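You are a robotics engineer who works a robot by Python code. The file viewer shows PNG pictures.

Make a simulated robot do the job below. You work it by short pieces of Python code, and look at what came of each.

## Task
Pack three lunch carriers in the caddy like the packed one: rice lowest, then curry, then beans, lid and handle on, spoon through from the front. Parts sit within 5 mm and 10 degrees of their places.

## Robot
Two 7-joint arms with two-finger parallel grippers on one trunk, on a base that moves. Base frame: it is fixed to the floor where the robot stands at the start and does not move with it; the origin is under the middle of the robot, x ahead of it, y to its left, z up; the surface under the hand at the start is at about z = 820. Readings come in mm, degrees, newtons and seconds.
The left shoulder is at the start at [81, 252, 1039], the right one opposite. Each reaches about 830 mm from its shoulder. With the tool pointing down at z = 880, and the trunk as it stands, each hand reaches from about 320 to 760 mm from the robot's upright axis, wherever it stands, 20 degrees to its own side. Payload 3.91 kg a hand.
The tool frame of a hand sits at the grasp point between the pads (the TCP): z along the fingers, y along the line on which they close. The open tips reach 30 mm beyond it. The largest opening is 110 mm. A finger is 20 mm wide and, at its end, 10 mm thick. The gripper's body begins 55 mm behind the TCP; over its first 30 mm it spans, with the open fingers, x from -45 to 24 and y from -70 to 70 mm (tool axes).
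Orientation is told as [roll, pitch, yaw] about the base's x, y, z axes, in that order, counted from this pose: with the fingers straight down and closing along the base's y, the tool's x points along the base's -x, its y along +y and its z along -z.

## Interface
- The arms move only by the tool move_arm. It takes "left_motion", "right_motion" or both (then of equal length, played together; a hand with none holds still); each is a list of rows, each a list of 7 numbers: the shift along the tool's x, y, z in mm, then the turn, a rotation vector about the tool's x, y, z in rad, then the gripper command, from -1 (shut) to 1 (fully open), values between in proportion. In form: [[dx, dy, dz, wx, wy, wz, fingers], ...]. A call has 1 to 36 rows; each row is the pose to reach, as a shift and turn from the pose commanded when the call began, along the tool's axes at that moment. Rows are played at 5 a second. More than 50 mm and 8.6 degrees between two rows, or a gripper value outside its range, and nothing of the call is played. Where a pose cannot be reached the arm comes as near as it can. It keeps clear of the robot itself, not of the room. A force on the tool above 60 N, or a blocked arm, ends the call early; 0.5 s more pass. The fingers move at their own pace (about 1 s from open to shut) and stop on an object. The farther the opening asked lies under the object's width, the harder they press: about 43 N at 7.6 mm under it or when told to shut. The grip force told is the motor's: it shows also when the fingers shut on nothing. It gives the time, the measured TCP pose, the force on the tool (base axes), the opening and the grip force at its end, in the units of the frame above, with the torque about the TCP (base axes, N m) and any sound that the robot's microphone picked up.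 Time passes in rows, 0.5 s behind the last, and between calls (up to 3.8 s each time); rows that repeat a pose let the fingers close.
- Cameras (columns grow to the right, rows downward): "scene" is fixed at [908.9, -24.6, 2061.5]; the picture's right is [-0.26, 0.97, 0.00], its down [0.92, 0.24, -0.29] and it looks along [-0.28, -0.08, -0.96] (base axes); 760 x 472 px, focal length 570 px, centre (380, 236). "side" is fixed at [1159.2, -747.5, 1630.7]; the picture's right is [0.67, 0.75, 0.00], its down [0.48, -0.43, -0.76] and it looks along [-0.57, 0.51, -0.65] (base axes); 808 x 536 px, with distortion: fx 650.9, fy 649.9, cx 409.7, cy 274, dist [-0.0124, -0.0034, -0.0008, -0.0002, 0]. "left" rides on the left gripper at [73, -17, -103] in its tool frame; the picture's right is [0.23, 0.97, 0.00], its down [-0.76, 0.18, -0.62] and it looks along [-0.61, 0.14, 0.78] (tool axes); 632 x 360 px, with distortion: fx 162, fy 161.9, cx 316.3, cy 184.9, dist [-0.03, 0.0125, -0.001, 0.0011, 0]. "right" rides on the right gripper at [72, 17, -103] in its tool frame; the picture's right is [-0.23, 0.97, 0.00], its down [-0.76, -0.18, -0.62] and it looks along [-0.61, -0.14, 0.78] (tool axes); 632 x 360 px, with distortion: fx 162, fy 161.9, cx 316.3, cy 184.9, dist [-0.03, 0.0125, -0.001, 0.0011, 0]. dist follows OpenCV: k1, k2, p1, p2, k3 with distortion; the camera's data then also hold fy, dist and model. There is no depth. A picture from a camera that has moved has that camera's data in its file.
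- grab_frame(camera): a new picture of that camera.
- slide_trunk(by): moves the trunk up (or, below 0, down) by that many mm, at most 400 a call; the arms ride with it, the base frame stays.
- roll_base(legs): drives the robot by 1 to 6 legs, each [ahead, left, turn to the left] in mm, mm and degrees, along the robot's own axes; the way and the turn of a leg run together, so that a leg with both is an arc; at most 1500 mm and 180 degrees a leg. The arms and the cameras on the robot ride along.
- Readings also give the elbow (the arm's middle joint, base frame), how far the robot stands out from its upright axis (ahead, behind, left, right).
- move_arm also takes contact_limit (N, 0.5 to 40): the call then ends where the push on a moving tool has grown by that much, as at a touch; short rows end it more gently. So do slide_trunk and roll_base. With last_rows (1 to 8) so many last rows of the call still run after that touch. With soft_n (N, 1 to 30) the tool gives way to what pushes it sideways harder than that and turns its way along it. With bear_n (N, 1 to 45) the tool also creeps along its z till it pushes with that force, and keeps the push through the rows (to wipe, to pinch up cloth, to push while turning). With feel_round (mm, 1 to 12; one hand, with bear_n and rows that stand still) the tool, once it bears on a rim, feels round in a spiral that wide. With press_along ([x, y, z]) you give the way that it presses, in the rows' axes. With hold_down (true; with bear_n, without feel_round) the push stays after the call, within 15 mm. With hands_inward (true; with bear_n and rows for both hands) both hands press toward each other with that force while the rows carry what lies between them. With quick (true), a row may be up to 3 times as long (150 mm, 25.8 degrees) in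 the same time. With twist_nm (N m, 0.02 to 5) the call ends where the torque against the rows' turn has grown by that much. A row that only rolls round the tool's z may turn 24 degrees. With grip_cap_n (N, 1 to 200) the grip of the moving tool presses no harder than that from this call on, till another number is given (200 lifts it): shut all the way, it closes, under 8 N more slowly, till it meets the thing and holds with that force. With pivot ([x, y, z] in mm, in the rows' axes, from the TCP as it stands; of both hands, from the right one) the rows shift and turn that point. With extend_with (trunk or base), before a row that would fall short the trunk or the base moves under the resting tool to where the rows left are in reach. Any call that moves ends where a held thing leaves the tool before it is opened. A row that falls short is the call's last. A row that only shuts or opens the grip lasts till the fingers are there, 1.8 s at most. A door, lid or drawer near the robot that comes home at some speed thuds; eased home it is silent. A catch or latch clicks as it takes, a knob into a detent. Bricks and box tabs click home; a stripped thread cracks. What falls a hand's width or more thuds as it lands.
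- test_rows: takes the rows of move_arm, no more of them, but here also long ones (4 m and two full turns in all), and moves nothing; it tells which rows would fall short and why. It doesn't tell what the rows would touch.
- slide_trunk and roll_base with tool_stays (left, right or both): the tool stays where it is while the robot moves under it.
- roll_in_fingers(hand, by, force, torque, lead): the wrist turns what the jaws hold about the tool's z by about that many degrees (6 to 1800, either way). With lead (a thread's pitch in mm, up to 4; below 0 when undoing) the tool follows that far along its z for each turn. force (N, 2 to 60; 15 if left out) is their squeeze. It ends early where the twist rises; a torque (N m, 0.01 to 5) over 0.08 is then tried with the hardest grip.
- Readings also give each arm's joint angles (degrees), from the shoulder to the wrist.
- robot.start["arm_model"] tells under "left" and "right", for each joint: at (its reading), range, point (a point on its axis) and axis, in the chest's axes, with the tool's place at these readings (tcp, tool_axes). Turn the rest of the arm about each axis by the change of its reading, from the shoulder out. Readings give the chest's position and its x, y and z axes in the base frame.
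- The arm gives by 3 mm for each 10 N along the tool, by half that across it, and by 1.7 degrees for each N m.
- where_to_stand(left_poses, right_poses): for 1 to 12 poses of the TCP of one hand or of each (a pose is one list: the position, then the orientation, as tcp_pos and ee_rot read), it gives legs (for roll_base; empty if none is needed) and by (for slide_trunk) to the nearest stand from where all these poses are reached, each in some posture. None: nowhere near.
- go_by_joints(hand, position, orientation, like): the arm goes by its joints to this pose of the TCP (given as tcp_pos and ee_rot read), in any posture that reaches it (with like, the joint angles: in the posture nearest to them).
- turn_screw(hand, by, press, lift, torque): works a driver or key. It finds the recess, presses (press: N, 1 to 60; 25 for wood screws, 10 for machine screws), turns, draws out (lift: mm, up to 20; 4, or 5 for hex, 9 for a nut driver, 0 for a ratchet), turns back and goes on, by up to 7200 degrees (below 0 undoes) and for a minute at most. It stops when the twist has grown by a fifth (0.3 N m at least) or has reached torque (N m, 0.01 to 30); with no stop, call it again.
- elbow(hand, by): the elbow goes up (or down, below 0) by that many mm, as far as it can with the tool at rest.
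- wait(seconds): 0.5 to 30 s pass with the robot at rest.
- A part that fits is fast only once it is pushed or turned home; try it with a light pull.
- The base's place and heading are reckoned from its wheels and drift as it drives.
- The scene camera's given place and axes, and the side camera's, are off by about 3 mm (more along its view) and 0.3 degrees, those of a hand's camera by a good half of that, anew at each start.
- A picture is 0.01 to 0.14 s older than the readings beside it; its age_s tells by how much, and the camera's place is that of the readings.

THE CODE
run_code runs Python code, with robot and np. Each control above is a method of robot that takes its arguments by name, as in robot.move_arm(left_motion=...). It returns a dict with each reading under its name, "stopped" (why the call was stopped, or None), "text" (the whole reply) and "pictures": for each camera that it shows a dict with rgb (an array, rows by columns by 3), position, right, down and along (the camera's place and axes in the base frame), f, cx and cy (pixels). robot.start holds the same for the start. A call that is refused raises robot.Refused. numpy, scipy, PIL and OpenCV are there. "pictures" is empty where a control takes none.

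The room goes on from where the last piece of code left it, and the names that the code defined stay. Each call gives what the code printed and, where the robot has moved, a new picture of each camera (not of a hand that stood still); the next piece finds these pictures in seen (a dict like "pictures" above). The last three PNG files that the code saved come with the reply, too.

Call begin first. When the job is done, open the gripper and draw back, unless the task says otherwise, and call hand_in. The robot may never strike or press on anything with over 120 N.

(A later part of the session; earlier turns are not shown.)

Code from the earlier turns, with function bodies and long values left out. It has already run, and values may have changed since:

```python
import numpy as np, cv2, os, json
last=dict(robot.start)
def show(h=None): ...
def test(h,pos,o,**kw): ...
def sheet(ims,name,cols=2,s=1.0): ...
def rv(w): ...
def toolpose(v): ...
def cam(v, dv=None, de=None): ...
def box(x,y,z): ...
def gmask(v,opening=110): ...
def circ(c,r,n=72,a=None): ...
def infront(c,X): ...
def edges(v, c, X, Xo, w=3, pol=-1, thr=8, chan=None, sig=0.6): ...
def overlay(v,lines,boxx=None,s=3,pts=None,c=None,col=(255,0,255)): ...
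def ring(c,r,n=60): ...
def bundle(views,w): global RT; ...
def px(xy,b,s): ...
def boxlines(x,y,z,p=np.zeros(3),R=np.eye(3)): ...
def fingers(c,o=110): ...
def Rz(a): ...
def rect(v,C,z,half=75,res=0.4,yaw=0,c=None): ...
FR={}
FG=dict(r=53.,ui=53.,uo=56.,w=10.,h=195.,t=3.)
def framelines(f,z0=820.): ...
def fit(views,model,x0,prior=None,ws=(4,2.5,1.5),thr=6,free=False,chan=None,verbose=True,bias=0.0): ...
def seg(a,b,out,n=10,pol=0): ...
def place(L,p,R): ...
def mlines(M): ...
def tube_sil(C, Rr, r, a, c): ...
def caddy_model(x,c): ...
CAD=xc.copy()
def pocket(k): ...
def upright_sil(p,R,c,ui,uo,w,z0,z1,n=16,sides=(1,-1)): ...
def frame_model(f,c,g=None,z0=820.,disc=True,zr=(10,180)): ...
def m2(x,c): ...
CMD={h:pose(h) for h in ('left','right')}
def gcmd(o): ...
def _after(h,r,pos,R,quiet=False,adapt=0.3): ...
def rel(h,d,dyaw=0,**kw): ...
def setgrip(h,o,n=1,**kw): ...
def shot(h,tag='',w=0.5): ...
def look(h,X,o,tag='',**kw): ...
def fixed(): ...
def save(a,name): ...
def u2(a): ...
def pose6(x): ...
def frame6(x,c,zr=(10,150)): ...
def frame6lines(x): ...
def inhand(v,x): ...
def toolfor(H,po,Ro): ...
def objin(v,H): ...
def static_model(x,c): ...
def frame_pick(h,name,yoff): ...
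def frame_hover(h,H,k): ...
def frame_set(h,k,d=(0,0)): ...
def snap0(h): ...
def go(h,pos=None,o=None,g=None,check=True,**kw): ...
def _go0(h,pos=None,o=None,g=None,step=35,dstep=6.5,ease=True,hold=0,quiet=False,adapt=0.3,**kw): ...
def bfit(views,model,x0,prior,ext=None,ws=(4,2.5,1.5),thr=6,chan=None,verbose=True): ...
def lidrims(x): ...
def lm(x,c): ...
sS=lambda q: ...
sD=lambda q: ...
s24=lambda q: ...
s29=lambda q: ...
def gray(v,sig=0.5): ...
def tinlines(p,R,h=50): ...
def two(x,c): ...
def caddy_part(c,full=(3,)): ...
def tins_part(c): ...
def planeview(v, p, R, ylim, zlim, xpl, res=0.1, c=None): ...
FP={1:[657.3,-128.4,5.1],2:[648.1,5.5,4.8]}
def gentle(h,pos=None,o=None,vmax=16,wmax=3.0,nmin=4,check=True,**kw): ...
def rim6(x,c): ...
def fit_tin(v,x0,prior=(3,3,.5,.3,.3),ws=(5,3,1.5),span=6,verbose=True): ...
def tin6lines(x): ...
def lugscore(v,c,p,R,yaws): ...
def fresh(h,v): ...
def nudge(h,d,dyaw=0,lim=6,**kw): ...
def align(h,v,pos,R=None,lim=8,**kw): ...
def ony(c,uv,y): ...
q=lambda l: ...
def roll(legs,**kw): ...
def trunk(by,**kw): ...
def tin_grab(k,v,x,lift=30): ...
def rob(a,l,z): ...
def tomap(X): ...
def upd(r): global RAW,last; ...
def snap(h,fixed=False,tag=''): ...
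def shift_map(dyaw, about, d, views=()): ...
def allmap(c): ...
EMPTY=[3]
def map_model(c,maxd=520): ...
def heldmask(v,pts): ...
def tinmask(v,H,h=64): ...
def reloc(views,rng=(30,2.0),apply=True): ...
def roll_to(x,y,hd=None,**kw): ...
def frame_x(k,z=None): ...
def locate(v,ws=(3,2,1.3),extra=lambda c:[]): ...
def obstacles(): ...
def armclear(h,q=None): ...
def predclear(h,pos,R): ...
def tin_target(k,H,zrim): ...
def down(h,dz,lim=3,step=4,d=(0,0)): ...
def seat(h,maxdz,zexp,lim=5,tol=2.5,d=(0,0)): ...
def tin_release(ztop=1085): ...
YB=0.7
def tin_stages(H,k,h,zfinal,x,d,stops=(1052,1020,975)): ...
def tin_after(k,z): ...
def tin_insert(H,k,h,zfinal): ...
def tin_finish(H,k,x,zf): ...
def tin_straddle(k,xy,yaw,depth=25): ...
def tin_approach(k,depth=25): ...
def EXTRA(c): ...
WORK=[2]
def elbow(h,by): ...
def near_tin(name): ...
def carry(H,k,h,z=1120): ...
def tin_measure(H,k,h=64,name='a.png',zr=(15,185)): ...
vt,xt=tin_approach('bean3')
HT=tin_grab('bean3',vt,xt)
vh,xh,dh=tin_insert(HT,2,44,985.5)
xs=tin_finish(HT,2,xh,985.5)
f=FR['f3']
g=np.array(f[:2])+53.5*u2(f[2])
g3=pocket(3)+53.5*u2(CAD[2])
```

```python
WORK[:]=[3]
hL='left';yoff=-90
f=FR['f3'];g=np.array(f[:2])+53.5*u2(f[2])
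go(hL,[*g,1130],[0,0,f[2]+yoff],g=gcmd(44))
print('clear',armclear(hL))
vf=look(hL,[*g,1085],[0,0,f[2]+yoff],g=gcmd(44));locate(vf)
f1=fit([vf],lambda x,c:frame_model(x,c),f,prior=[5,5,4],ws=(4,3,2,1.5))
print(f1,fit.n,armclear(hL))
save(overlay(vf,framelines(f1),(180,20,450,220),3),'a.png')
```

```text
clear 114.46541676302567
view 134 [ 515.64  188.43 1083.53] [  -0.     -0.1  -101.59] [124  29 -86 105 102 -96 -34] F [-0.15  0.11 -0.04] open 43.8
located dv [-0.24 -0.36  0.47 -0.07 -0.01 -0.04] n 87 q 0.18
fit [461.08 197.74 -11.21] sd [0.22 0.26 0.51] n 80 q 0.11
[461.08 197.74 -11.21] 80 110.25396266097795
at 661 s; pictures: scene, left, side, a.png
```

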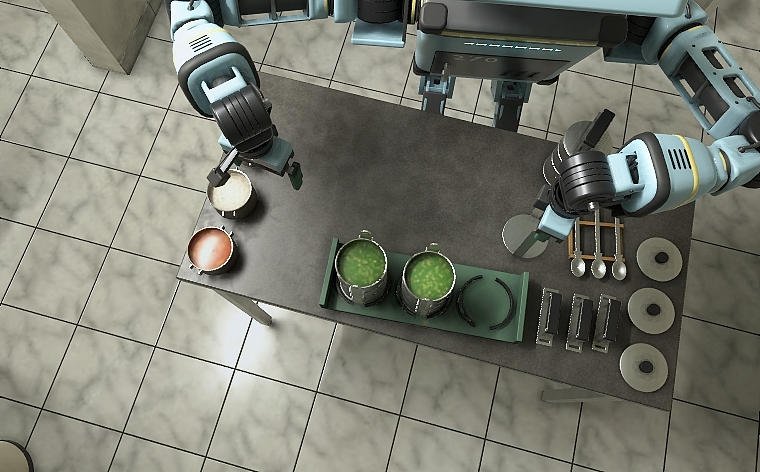

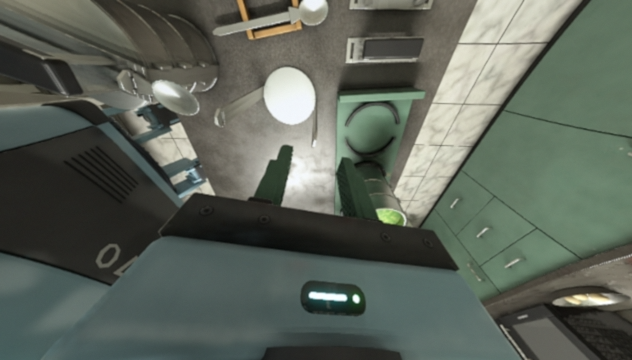

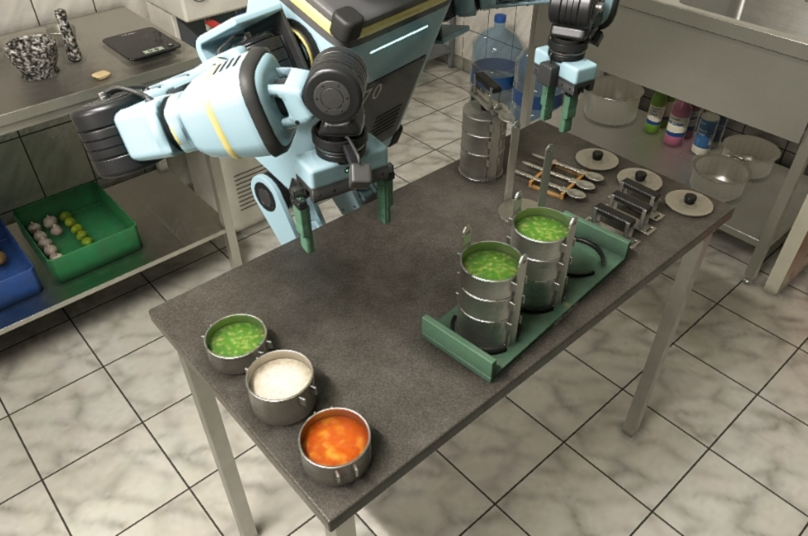

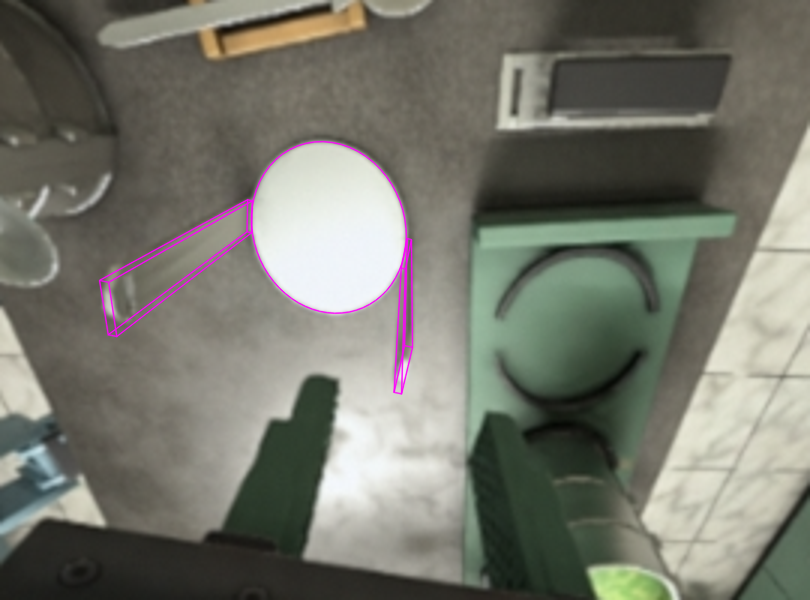

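```python
def frame_pick_far(h,v,f,f1,yoff):
    g=np.array(f1[:2])+53.5*u2(f1[2]);yaw=(f[2]+f1[2])/2
    align(h,v,[*g,1008],[0,0,yaw+yoff],step=20)
    v=shot(h)
    f1=fit([v],lambda x,c:frame_model(x,c,zr=(10,170)),f1,prior=[3,3,2],ws=(3,2,1.5));yaw=(f[2]+f1[2])/2
    assert fit.n>40
    g=np.array(f1[:2])+53.5*u2(yaw)
    align(h,v,[*g,1003],[0,0,yaw+yoff],lim=4)
    setgrip(h,14);setgrip(h,0,2);show(h)
    assert last[h+'_opening']<5
    rel(h,[0,0,45],step=12)
    v=shot(h)
    x=fit([v],frame6,[f1[0],f1[1],865,0,0,yaw],prior=[3,3,1.5,1.5,1.5,1],ws=(4,2.5,1.5))
    save(overlay(v,frame6lines(x),(130,30,532,260),2.5),'a.png')
    x[3:5]=0;x[5]=yaw
    return inhand(v,x)
HF=frame_pick_far(hL,vf,f,f1,yoff);print(HF);show(hL)
```

```text
align by [ -1.84  -0.73 -76.  ] [ 0.17 -0.01  0.29]
view 135 [ 514.27  186.89 1010.16] [  -0.      0.02 -101.12] [117  29 -90 108  94 -91 -32] F [0.09 0.02 0.04] open 43.8
fit [461.29 198.84 -11.07] sd [0.17 0.21 0.39] n 87 q 0.11
align by [-0.51  1.5  -7.16] [-0.02  0.   -0.14]
left pos [ 512.54  187.76 1001.8 ] rot [  -0.1   -0.1 -101.2] F [0.3 0.3 0. ] T [-0.02, -0.01, -0.02] open 2.7 gf 42.6 q [116, 30, -90, 108, 93, -90, -32]
view 136 [ 512.59  189.88 1045.83] [   0.07   -0.1  -101.15] [120  30 -88 108  98 -94 -33] F [-0.33 -0.2  -1.81] open 2.7
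fit [460.13 199.02 864.22   0.23  -0.08 -10.44] sd [0.28 0.24 0.86 0.25 0.2  0.63] n 80 q 0.11
(array([ -0.87, -53.47, 181.54]), array([[-0.,  1., -0.],
       [ 1.,  0.,  0.],
       [ 0., -0., -1.]]))
left pos [ 512.51  189.76 1045.3 ] rot [   0.    -0.1 -101.2] F [ 0.4  0.2 -1.6] T [-0.03, -0.07, 0.02] open 2.7 gf 43.2 q [120, 30, -88, 108, 98, -94, -33]
at 667 s; pictures: scene, left, side, a.png
```

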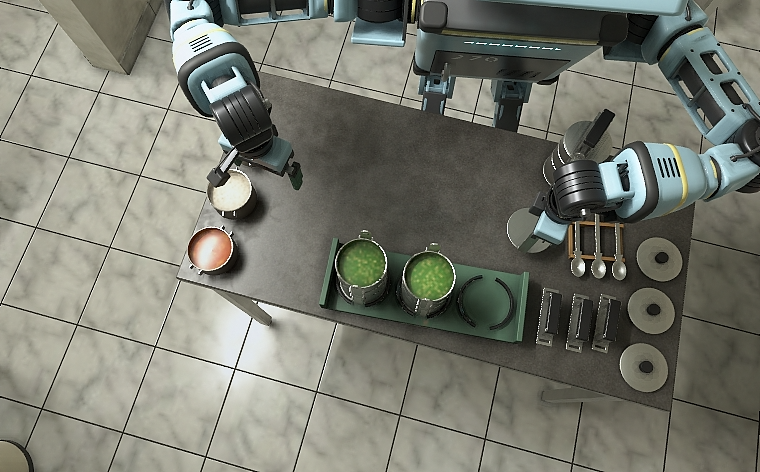

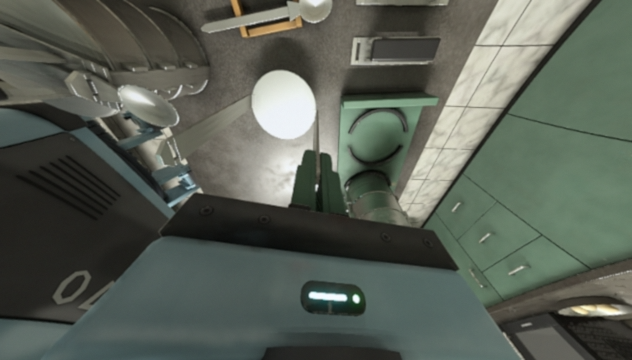

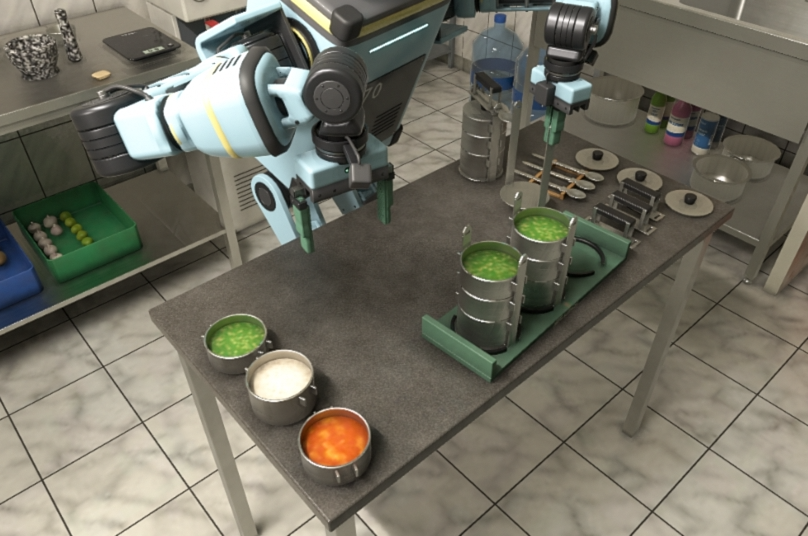

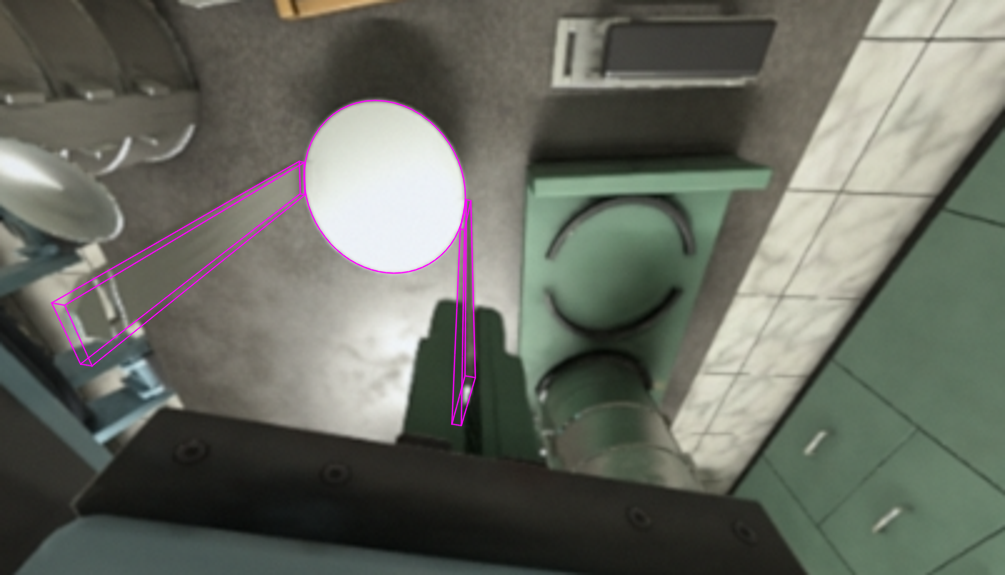

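```python
p,R=toolfor(HF,[475,185,900],Rz(-11.2));go(hL,p,R,step=15)
p,R=toolfor(HF,[*pocket(3),900],Rz(CAD[2]));go(hL,p,R,step=22)
EMPTY[:]=[3]
frame_hover(hL,HF,3);show(hL);print(armclear(hL))
```

```text
view 137 [ 689.24  146.01 1032.24] [  0.37  -0.2  -85.51] [117   2 -90  50  93 -93 -47] F [-0.57 -0.27 -2.07] open 2.7
located dv [ 0.87  0.42  0.    0.05 -0.09 -0.01] n 47 q 0.22
fit [638.28 141.18 850.84  -0.2   -0.41   3.93] sd [0.26 0.24 0.72 0.24 0.21 0.49] n 78 q 0.04
off [-1.28 -1.17]
view 138 [ 688.23  145.33 1025.71] [  0.33  -0.2  -85.52] [117   2 -90  50  93 -92 -47] F [-0.06 -0.04 -1.71] open 2.7
located dv [ 0.9   0.61  0.1   0.06 -0.07 -0.01] n 49 q 0.29
fit [637.1  140.66 844.15  -0.23  -0.27   3.78] sd [0.25 0.24 0.73 0.28 0.29 0.5 ] n 77 q 0.04
off [-0.1  -0.64]
left pos [ 687.7   145.82 1025.8 ] rot [  0.3  -0.2 -85.5] F [ 0.   0.5 -1.1] T [0.01, -0.07, 0.03] open 2.7 gf 43.0 q [117, 2, -90, 50, 93, -92, -47]
87.63658733781548
at 675 s; pictures: scene, left, side, b.png
```

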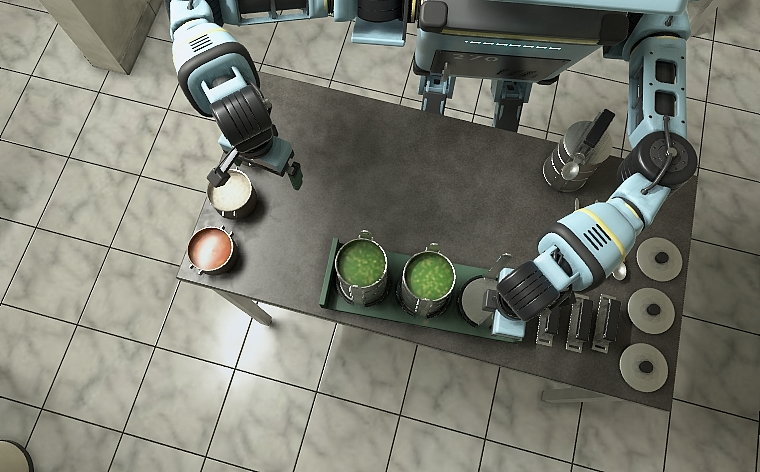

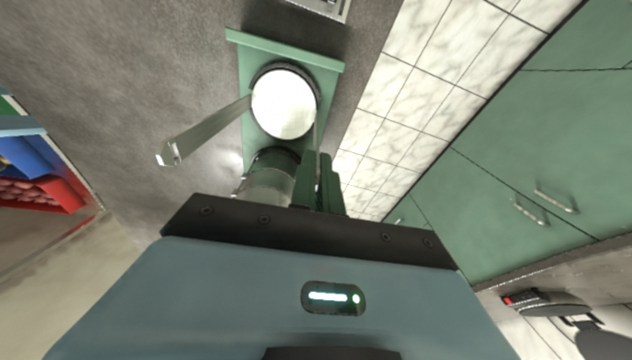

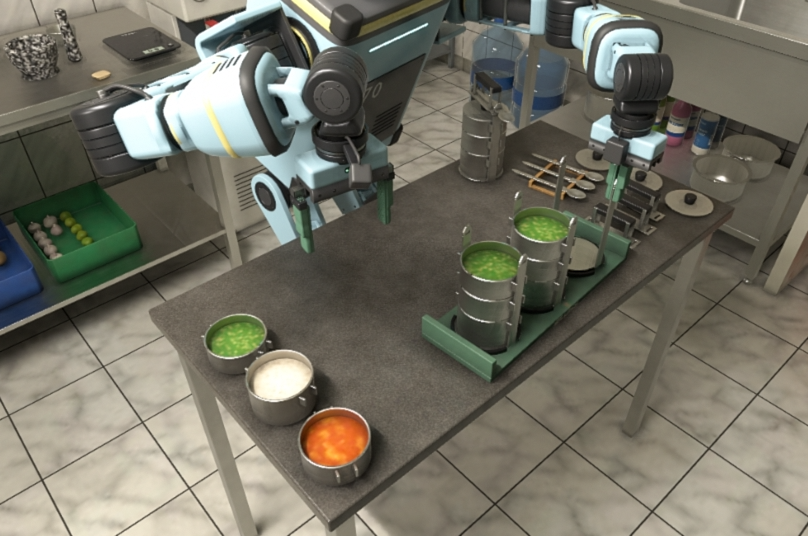

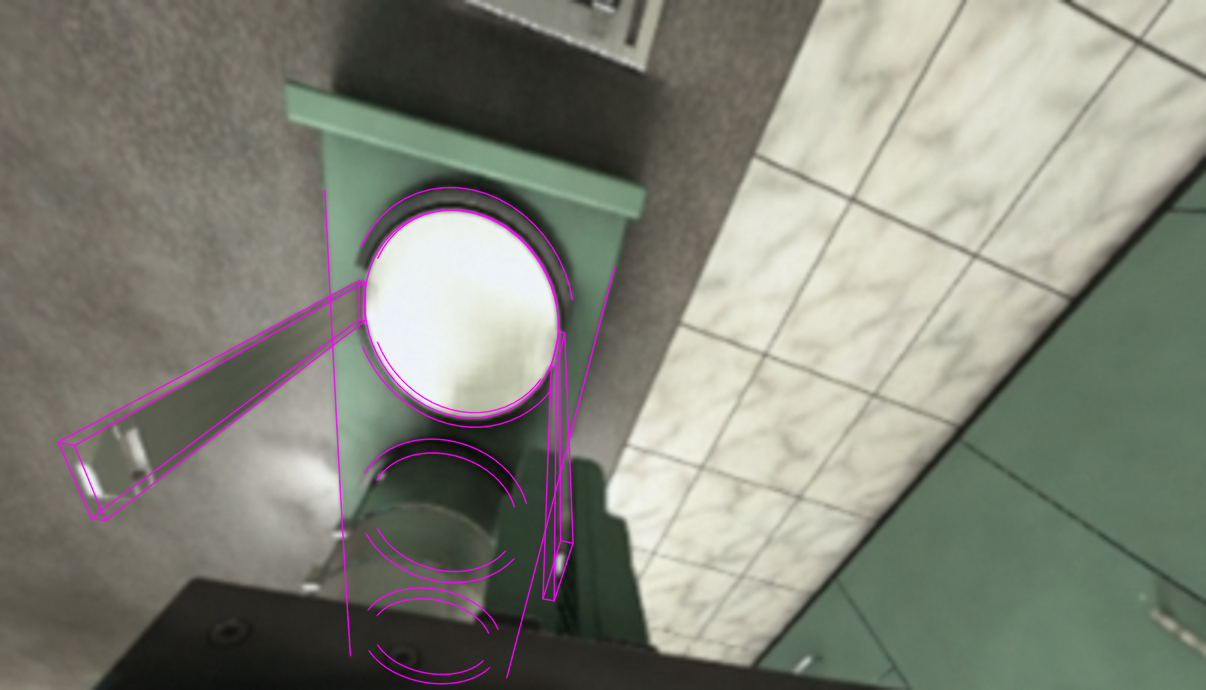

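```python
xf=frame_set(hL,3);print(xf)
```

```text
left pos [ 688.91  145.34 1016.5 ] rot [  0.1  -0.2 -85.1] F [-0.3 -0.2 -2.9] T [0.03, -0.1, -0.05] open 2.7 gf 42.7 q [116, 2, -90, 50, 92, -92, -47]
STOPPED stopped in row 10 (left hand): the force on the tool changed by as much as was asked; the commanded pose now lies on the row's line, as far along as the tool got
left pos [ 689.11  145.34 1016.1 ] rot [  0.1  -0.2 -85.1] F [ 0.5  0.7 -1.6] T [0.03, -0.05, 0.01] open 2.7 gf 43.1 q [116, 1, -90, 49, 92, -92, -47]
view 139 [ 688.73  144.79 1085.24] [  0.07  -0.2  -85.09] [121   0 -86  46  94 -98 -49] F [0.15 0.3  0.23] open 39.6
located dv [ 0.4   0.54  0.55  0.07 -0.05 -0.02] n 63 q 0.15
fit [636.74 139.8  832.99  -0.17   0.26   4.18] sd [0.32 0.3  1.19 0.25 0.22 0.65] n 85 q 0.05
off [0.26 0.21]
[636.74 139.8  832.99  -0.17   0.26   4.18]
at 681 s; pictures: scene, left, side, a.png
```

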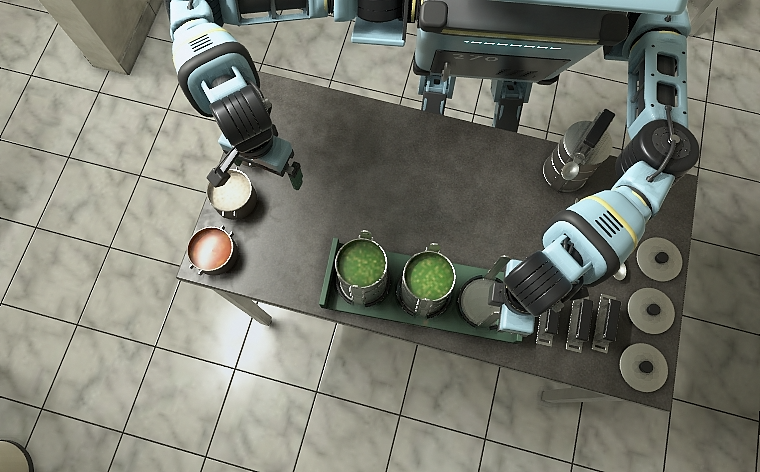

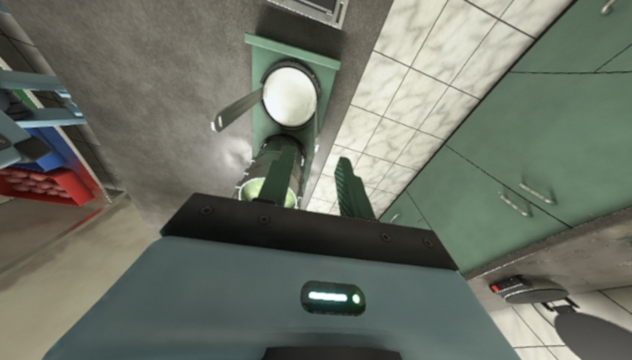

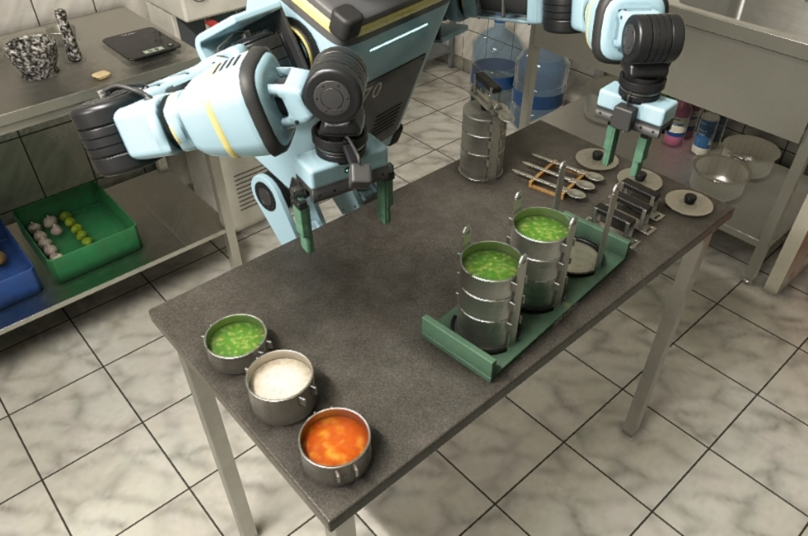

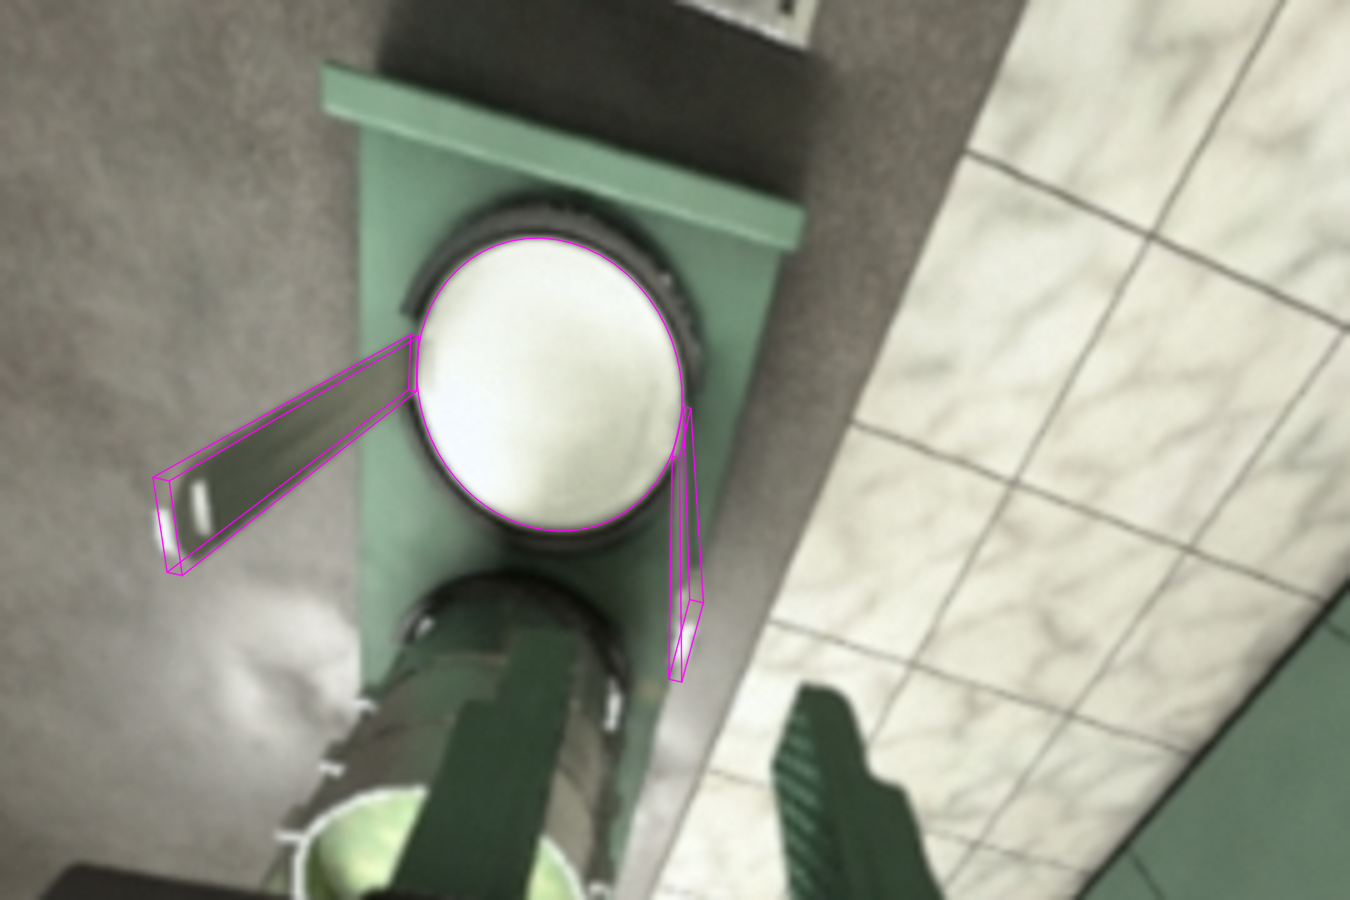

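```python
FP[3]=[xf[0],xf[1],xf[5]];EMPTY[:]=[]
go(hL,[689,145,1130],CMD[hL][1])
go(hL,[552,420,1130],[0,0,-20],g=1.0)
print(predclear('right',[637,140,1090],[0,0,164.5]))
go('right',[637,140,1115],[0,0,164.5])
va=look('right',[637,140,1085],[0,0,164.5]);locate(va)
xa=fit([va],frame6,frame_x(3),prior=[2,2,1,.3,.3,2],ws=(3,2,1.5))
save(overlay(va,frame6lines(xa),(215,30,400,200),4),'a.png')
print(predclear('right',[637,140,905],[0,0,164.5]),last['right_elbow'])
```

```text
(165, np.float64(0.0), [129, 0, -96, 59, -74, 93, 84])
view 140 [ 639.66  139.68 1082.61] [  0.42  -0.11 164.29] [126  -1 -97  58 -74  92  83] F [0.02 0.03 0.18] open 110.0
located dv [ 0.22  0.01  0.41 -0.03  0.03  0.06] n 77 q 0.16
fit [637.31 138.94 834.3   -0.05   0.13   5.07] sd [0.28 0.28 0.83 0.21 0.18 0.39] n 80 q 0.08
(20, np.float64(0.0), [111, -1, -105, 60, -83, 76, 85]) [ 494.42 -131.8  1251.1 ]
at 691 s; pictures: scene, right, left, side, a.png
```

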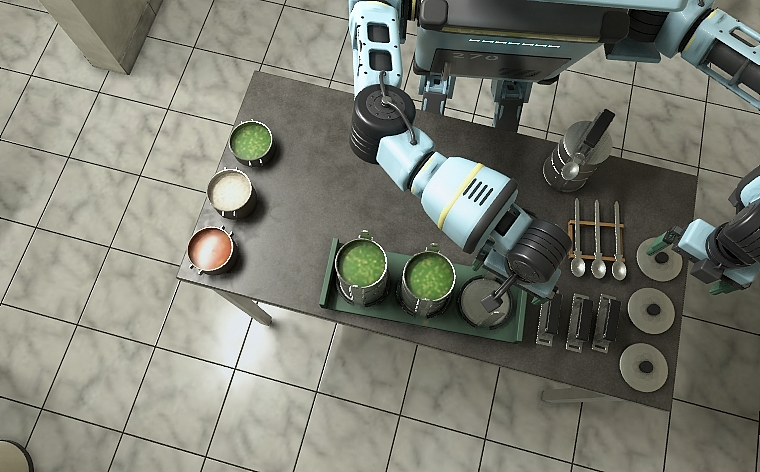

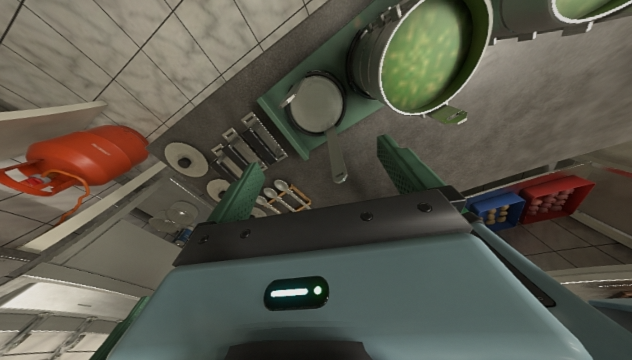

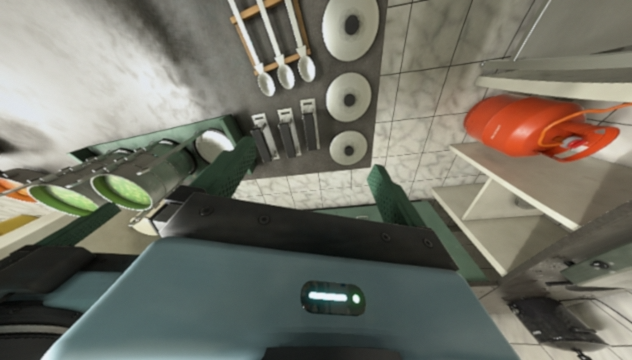

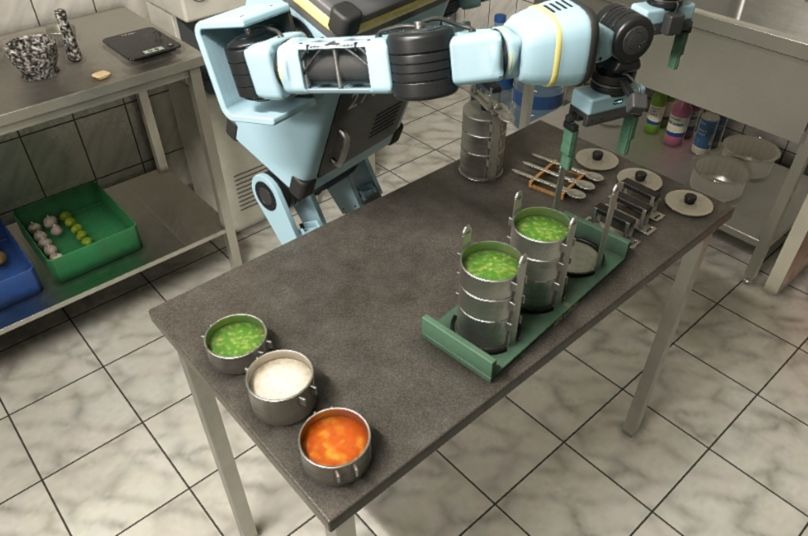

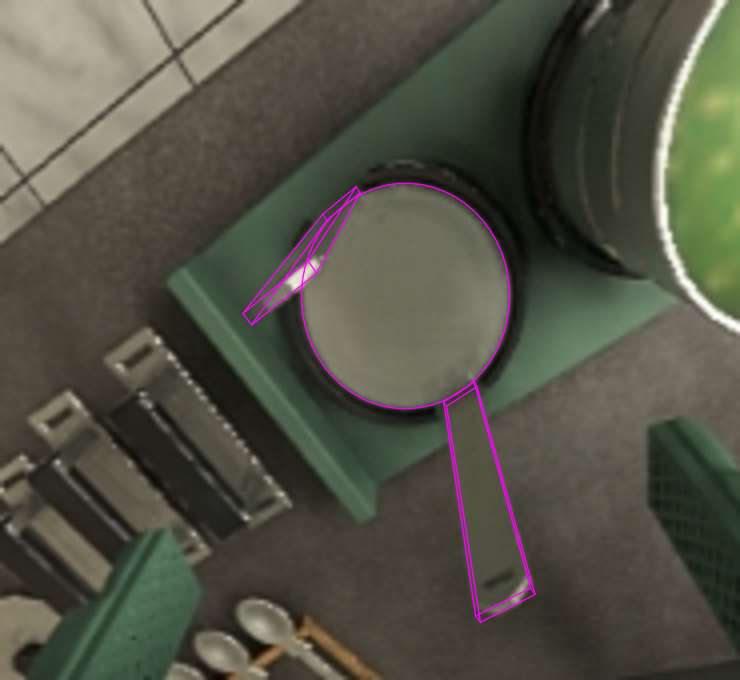

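```python
FP[3]=[637.2,139.1,4.9]
near_tin('rice3')
vt,xt=tin_approach('rice3')
```

```text
pred (382, np.float64(0.0), [134, 90, -90, 101, -86, 111, 25]) (290, np.float64(0.0), [114, 91, -109, 102, -94, 73, 25])
!! right stopped: None at [ 545.12 -463.37  982.2 ] err [-2.96  3.73 -2.8 ] ang 0.3
Traceback (most recent call last):
  File "code92", line 2, in <module>
    near_tin('rice3')
    ~~~~~~~~^^^^^^^^^
  File "code81", line 8, in near_tin
    go('right',[*C,985],o,g=1.0)
    ~~^^^^^^^^^^^^^^^^^^^^^^^^^^
  File "code29", line 12, in go
    if not r['ok'] and not any(k in kw for k in ('contact_limit','bear_n','soft_n','twist_nm')): raise RuntimeError('move fell short '+str(r.get('stopped')))
                                                                                                 ^^^^^^^^^^^^^^^^^^^^^^^^^^^^^^^^^^^^^^^^^^^^^^^^^^^^^^^^^^^^
RuntimeError: move fell short None
at 698 s; pictures: scene, right, side
```

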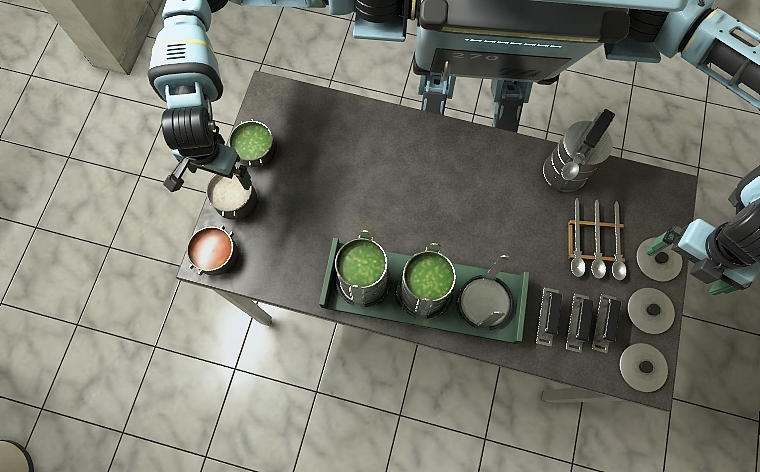

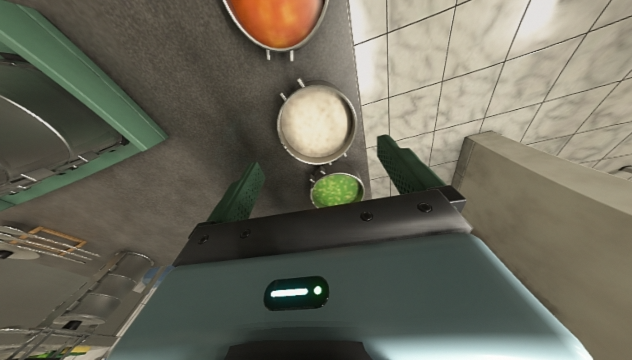

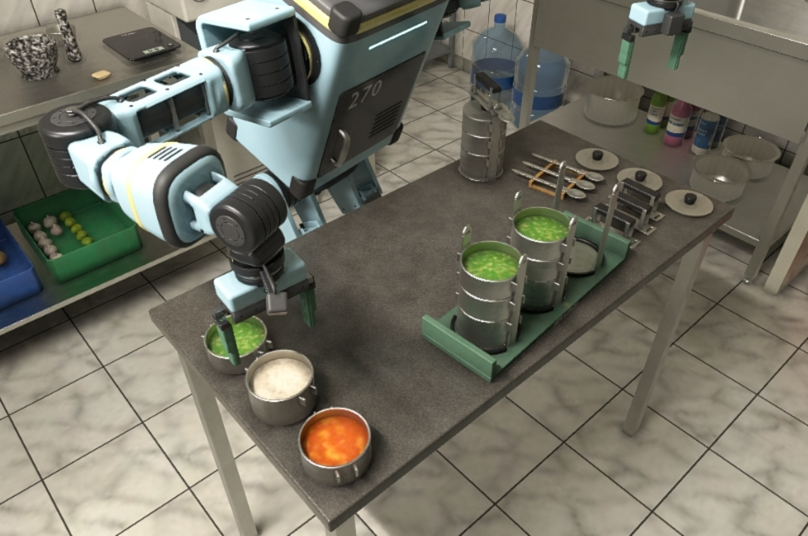

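```python
upd(robot.wait(seconds=0.5));show('right');print(CMD['right'][0])
vt,xt=tin_approach('rice3')
```

```text
right pos [ 544.92 -463.57  981.8 ] rot [  0.1   0.  176.5] F [ 0.3 -0.1 -0.1] T [0.01, -0.02, -0.01] open 110.0 gf 0.0 q [118, 94, -97, 106, -91, 89, 25]
[ 545.12 -463.37  982.2 ]
view 141 [ 549.71 -468.94  945.13] [  0.07   0.09 176.89] [114  93 -99 104 -92  83  24] F [ 0.46 -0.06  0.04] open 110.0
tin [ 547.86 -465.9   882.61    0.12   -0.1 ] n 84 q 0.16 yaw 16.1 score [118. 121.  31.  54.] [15.75 15.95 17.15 16.55]
align by [ -1.86   3.04 -26.68] [ 0.07  0.09 -0.44]
view 142 [ 548.23 -467.69  920.88] [ -0.18  -0.16 176.69] [ 111   92 -101  103  -92   78   24] F [-0.04  0.07  0.25] open 110.0
tin [ 547.88 -466.19  883.31    0.16    0.17] n 77 q 0.13 yaw 16.2 score [109. 115.  23.  34.] [15.85 15.95 17.35 17.05]
align by [-0.34  1.5  -2.43] [0. 0. 0.]
view 143 [ 548.03 -465.14  916.55] [ -0.14  -0.15 176.62] [ 111   92 -101  103  -93   78   25] F [-0.13  0.02  0.1 ] open 110.0
tin [ 547.37 -465.89  882.43    0.07   -0.01] n 78 q 0.06 yaw 16.0 score [111. 123.  10.  34.] [15.65 15.95 17.35 16.85]
view 144 [ 547.94 -466.52  887.24] [ -0.15  -0.11 176.66] [ 108   91 -103  102  -93   73   25] F [-0.11  0.05  0.01] open 110.0
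tin [ 548.31 -465.8   882.7    -0.     -0.03] n 38 q 0.08 yaw 15.8 score [103. 106.   0.   0.] [15.65 15.85 10.45 10.45]
tool - tin [-0.37 -0.72  4.54]
at 705 s; pictures: scene, right, side, a.png, b.png
```

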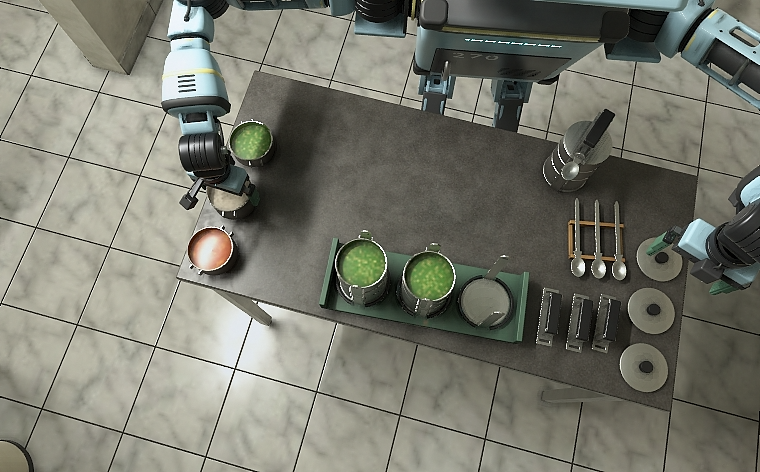

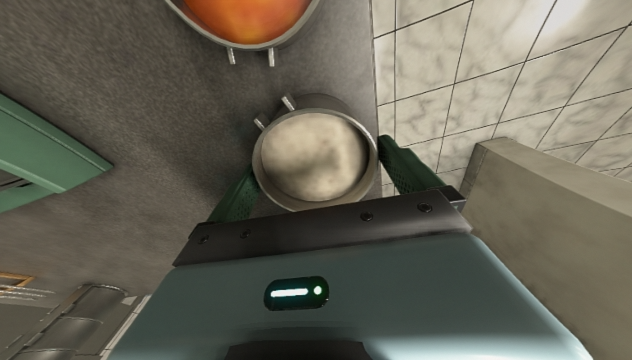

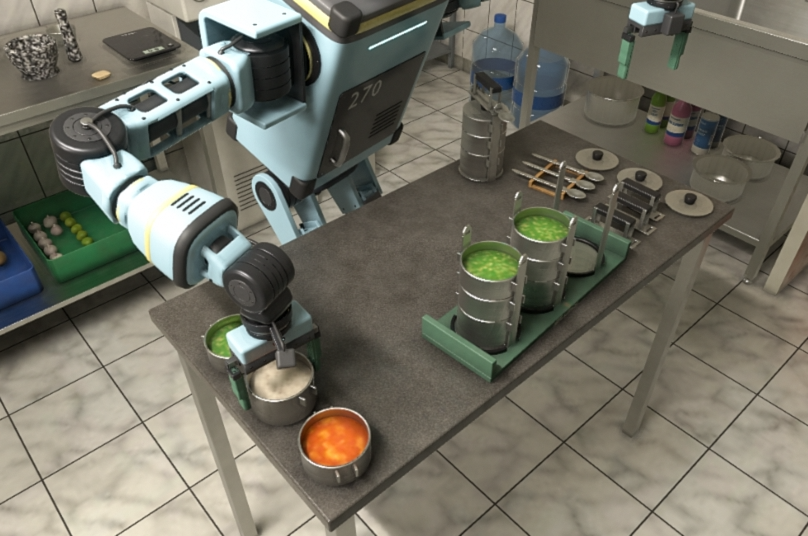

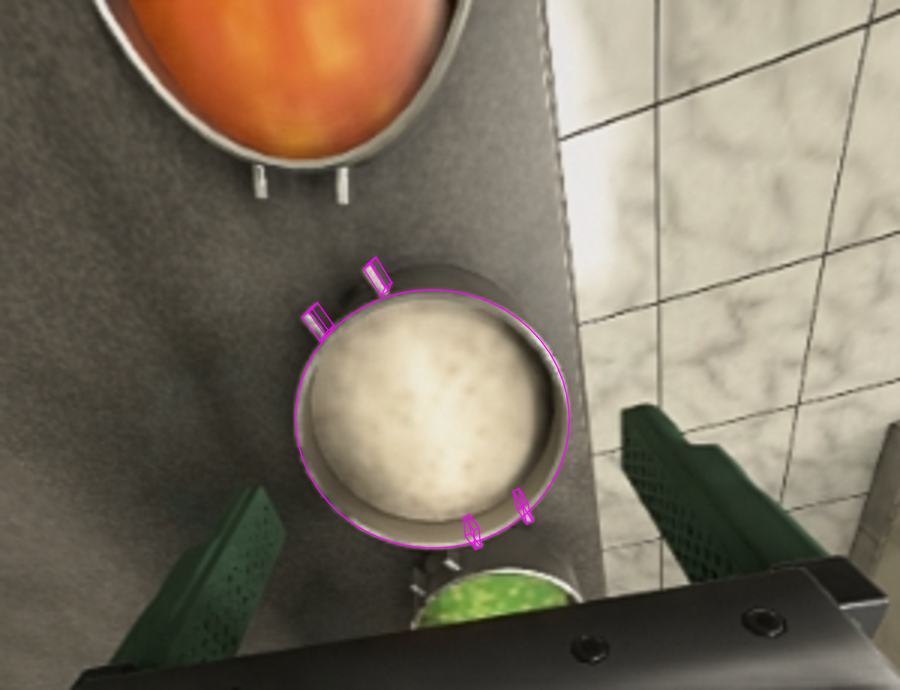

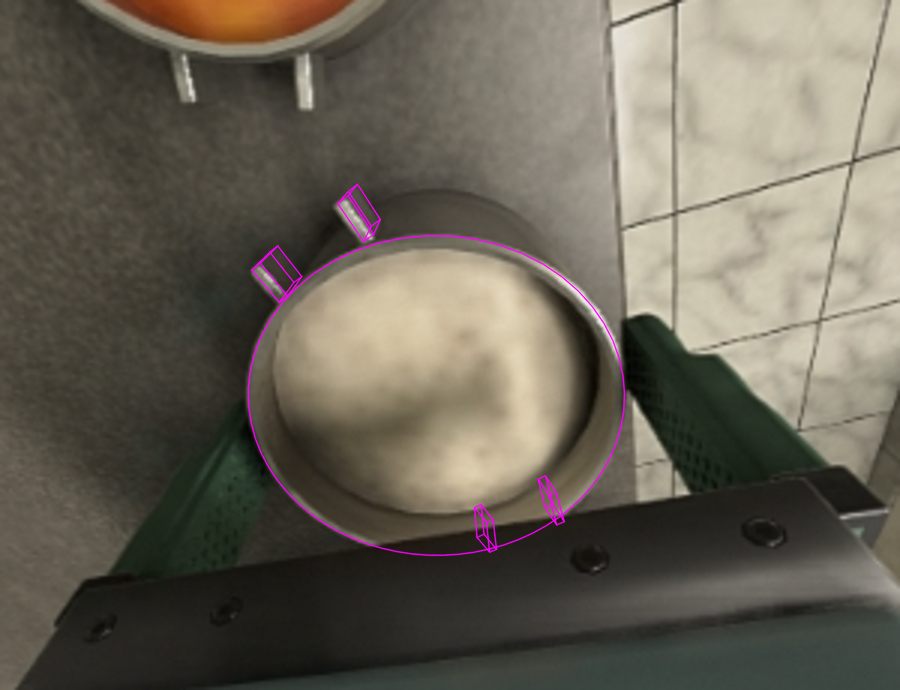

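```python
HT=tin_grab('rice3',vt,xt)
def carry(H,k,h,z=1120,via=None):
    p0=CMD['right'][0]
    gentle('right',[p0[0],p0[1],z],CMD['right'][1])
    assert last['right_tcp_pos'][2]>z-6
    p,R=toolfor(H,[FP[k][0],FP[k][1],1027+14+h],Rz(FP[k][2]-YB))
    if via is not None: gentle('right',[*via,z],R)
    gentle('right',[p[0],p[1],z],R)
    show('right')
    print('pred at bottom',predclear('right',*toolfor(H,[FP[k][0],FP[k][1],{64:901,50:946,44:985.5}[h]],Rz(FP[k][2]))))
carry(HT,3,64,z=1128,via=(570,-170))
```

```text
right pos [ 546.76 -465.54  888.1 ] rot [ -0.1  -0.2 176.7] F [ 0.5 -0.7  0. ] T [0.05, -0.01, 0.01] open 100.2 gf 40.8 q [108, 91, -103, 102, -94, 73, 25]
view 145 [ 547.42 -465.85  916.93] [ -0.14  -0.15 176.67] [ 109   92 -100  103  -93   78   25] F [ 0.38 -0.23 -3.61] open 100.1
tin [ 548.12 -465.8   912.72   -0.19   -0.15] n 35 q 0.04 yaw 15.7 score [118. 119.   0.   0.] [15.55 15.85  9.75  9.75]
H [ 0.71 -0.09  4.21] [  0.41  -0.19 161.02]
right pos [ 546.96 -465.83  916.3 ] rot [ -0.2  -0.2 176.7] F [ 1.   0.4 -3.5] T [-0.03, 0.02, -0.05] open 100.1 gf 41.4 q [109, 92, -100, 103, -93, 78, 25]
right pos [ 637.94  137.65 1129.3 ] rot [ -0.5  -0.3 165.3] F [ 0.5 -1.1 -2.7] T [0.01, -0.02, 0.03] open 100.1 gf 41.3 q [124, -1, -85, 56, -82, 100, 82]
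pred at bottom (7, np.float64(0.0), [105, 0, -95, 60, -93, 82, 84])
at 728 s; pictures: scene, right, side, c.png
```

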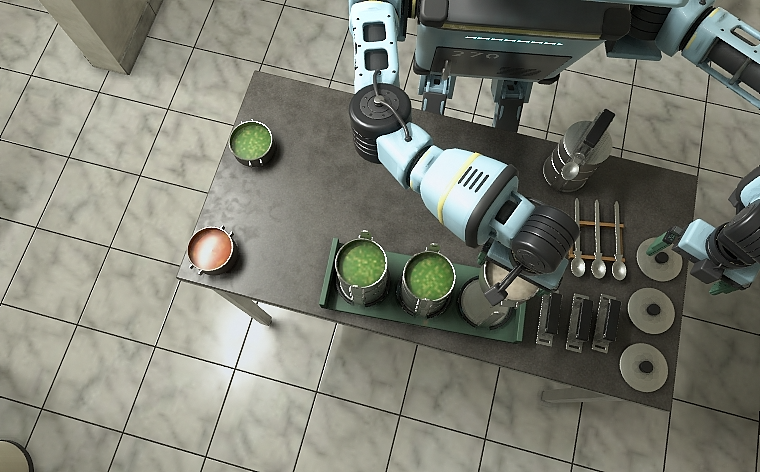

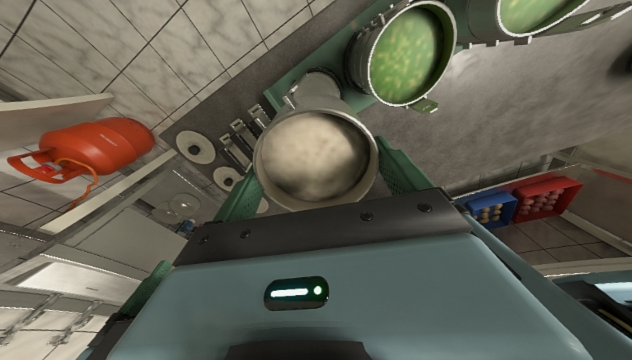

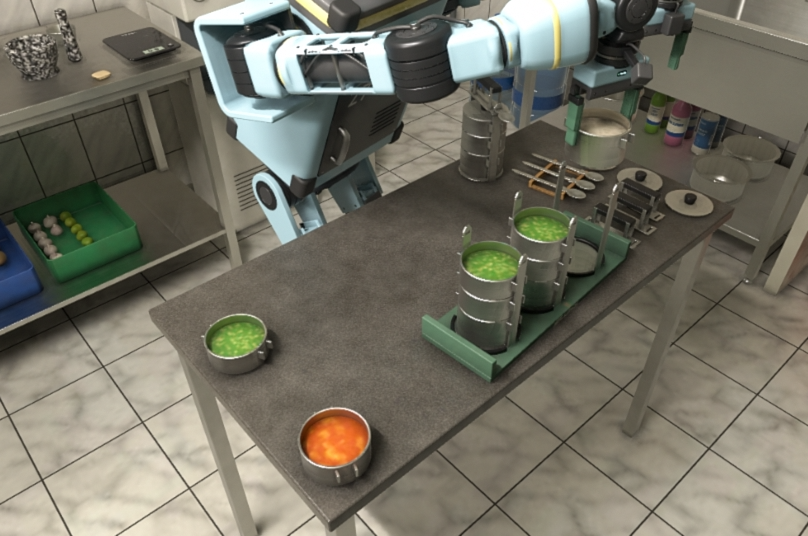

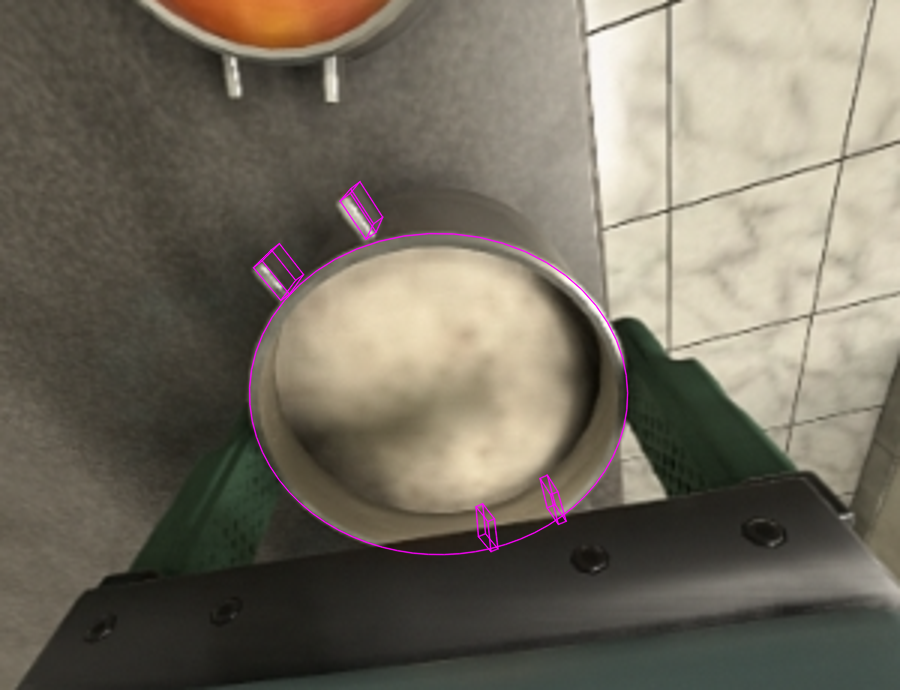

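```python
elbow('right',75)
print('pred at bottom',predclear('right',*toolfor(HT,[FP[3][0],FP[3][1],901],Rz(FP[3][2]))));show('right')
```

```text
elbow [ 464.11 -120.03 1324.  ] [ 142.   -4. -118.   56.  -49.   85.   75.] None [ 1.01 -1.09  1.21]
pred at bottom (34, np.float64(0.0), [123, -6, -128, 61, -59, 63, 79])
right pos [ 637.73  137.84 1129.4 ] rot [ -0.5  -0.3 165.3] F [ 0.4  0.7 -4. ] T [-0.01, 0.0, 0.01] open 100.1 gf 41.2 q [142, -4, -118, 56, -49, 85, 75]
at 729 s; pictures: scene, side
```

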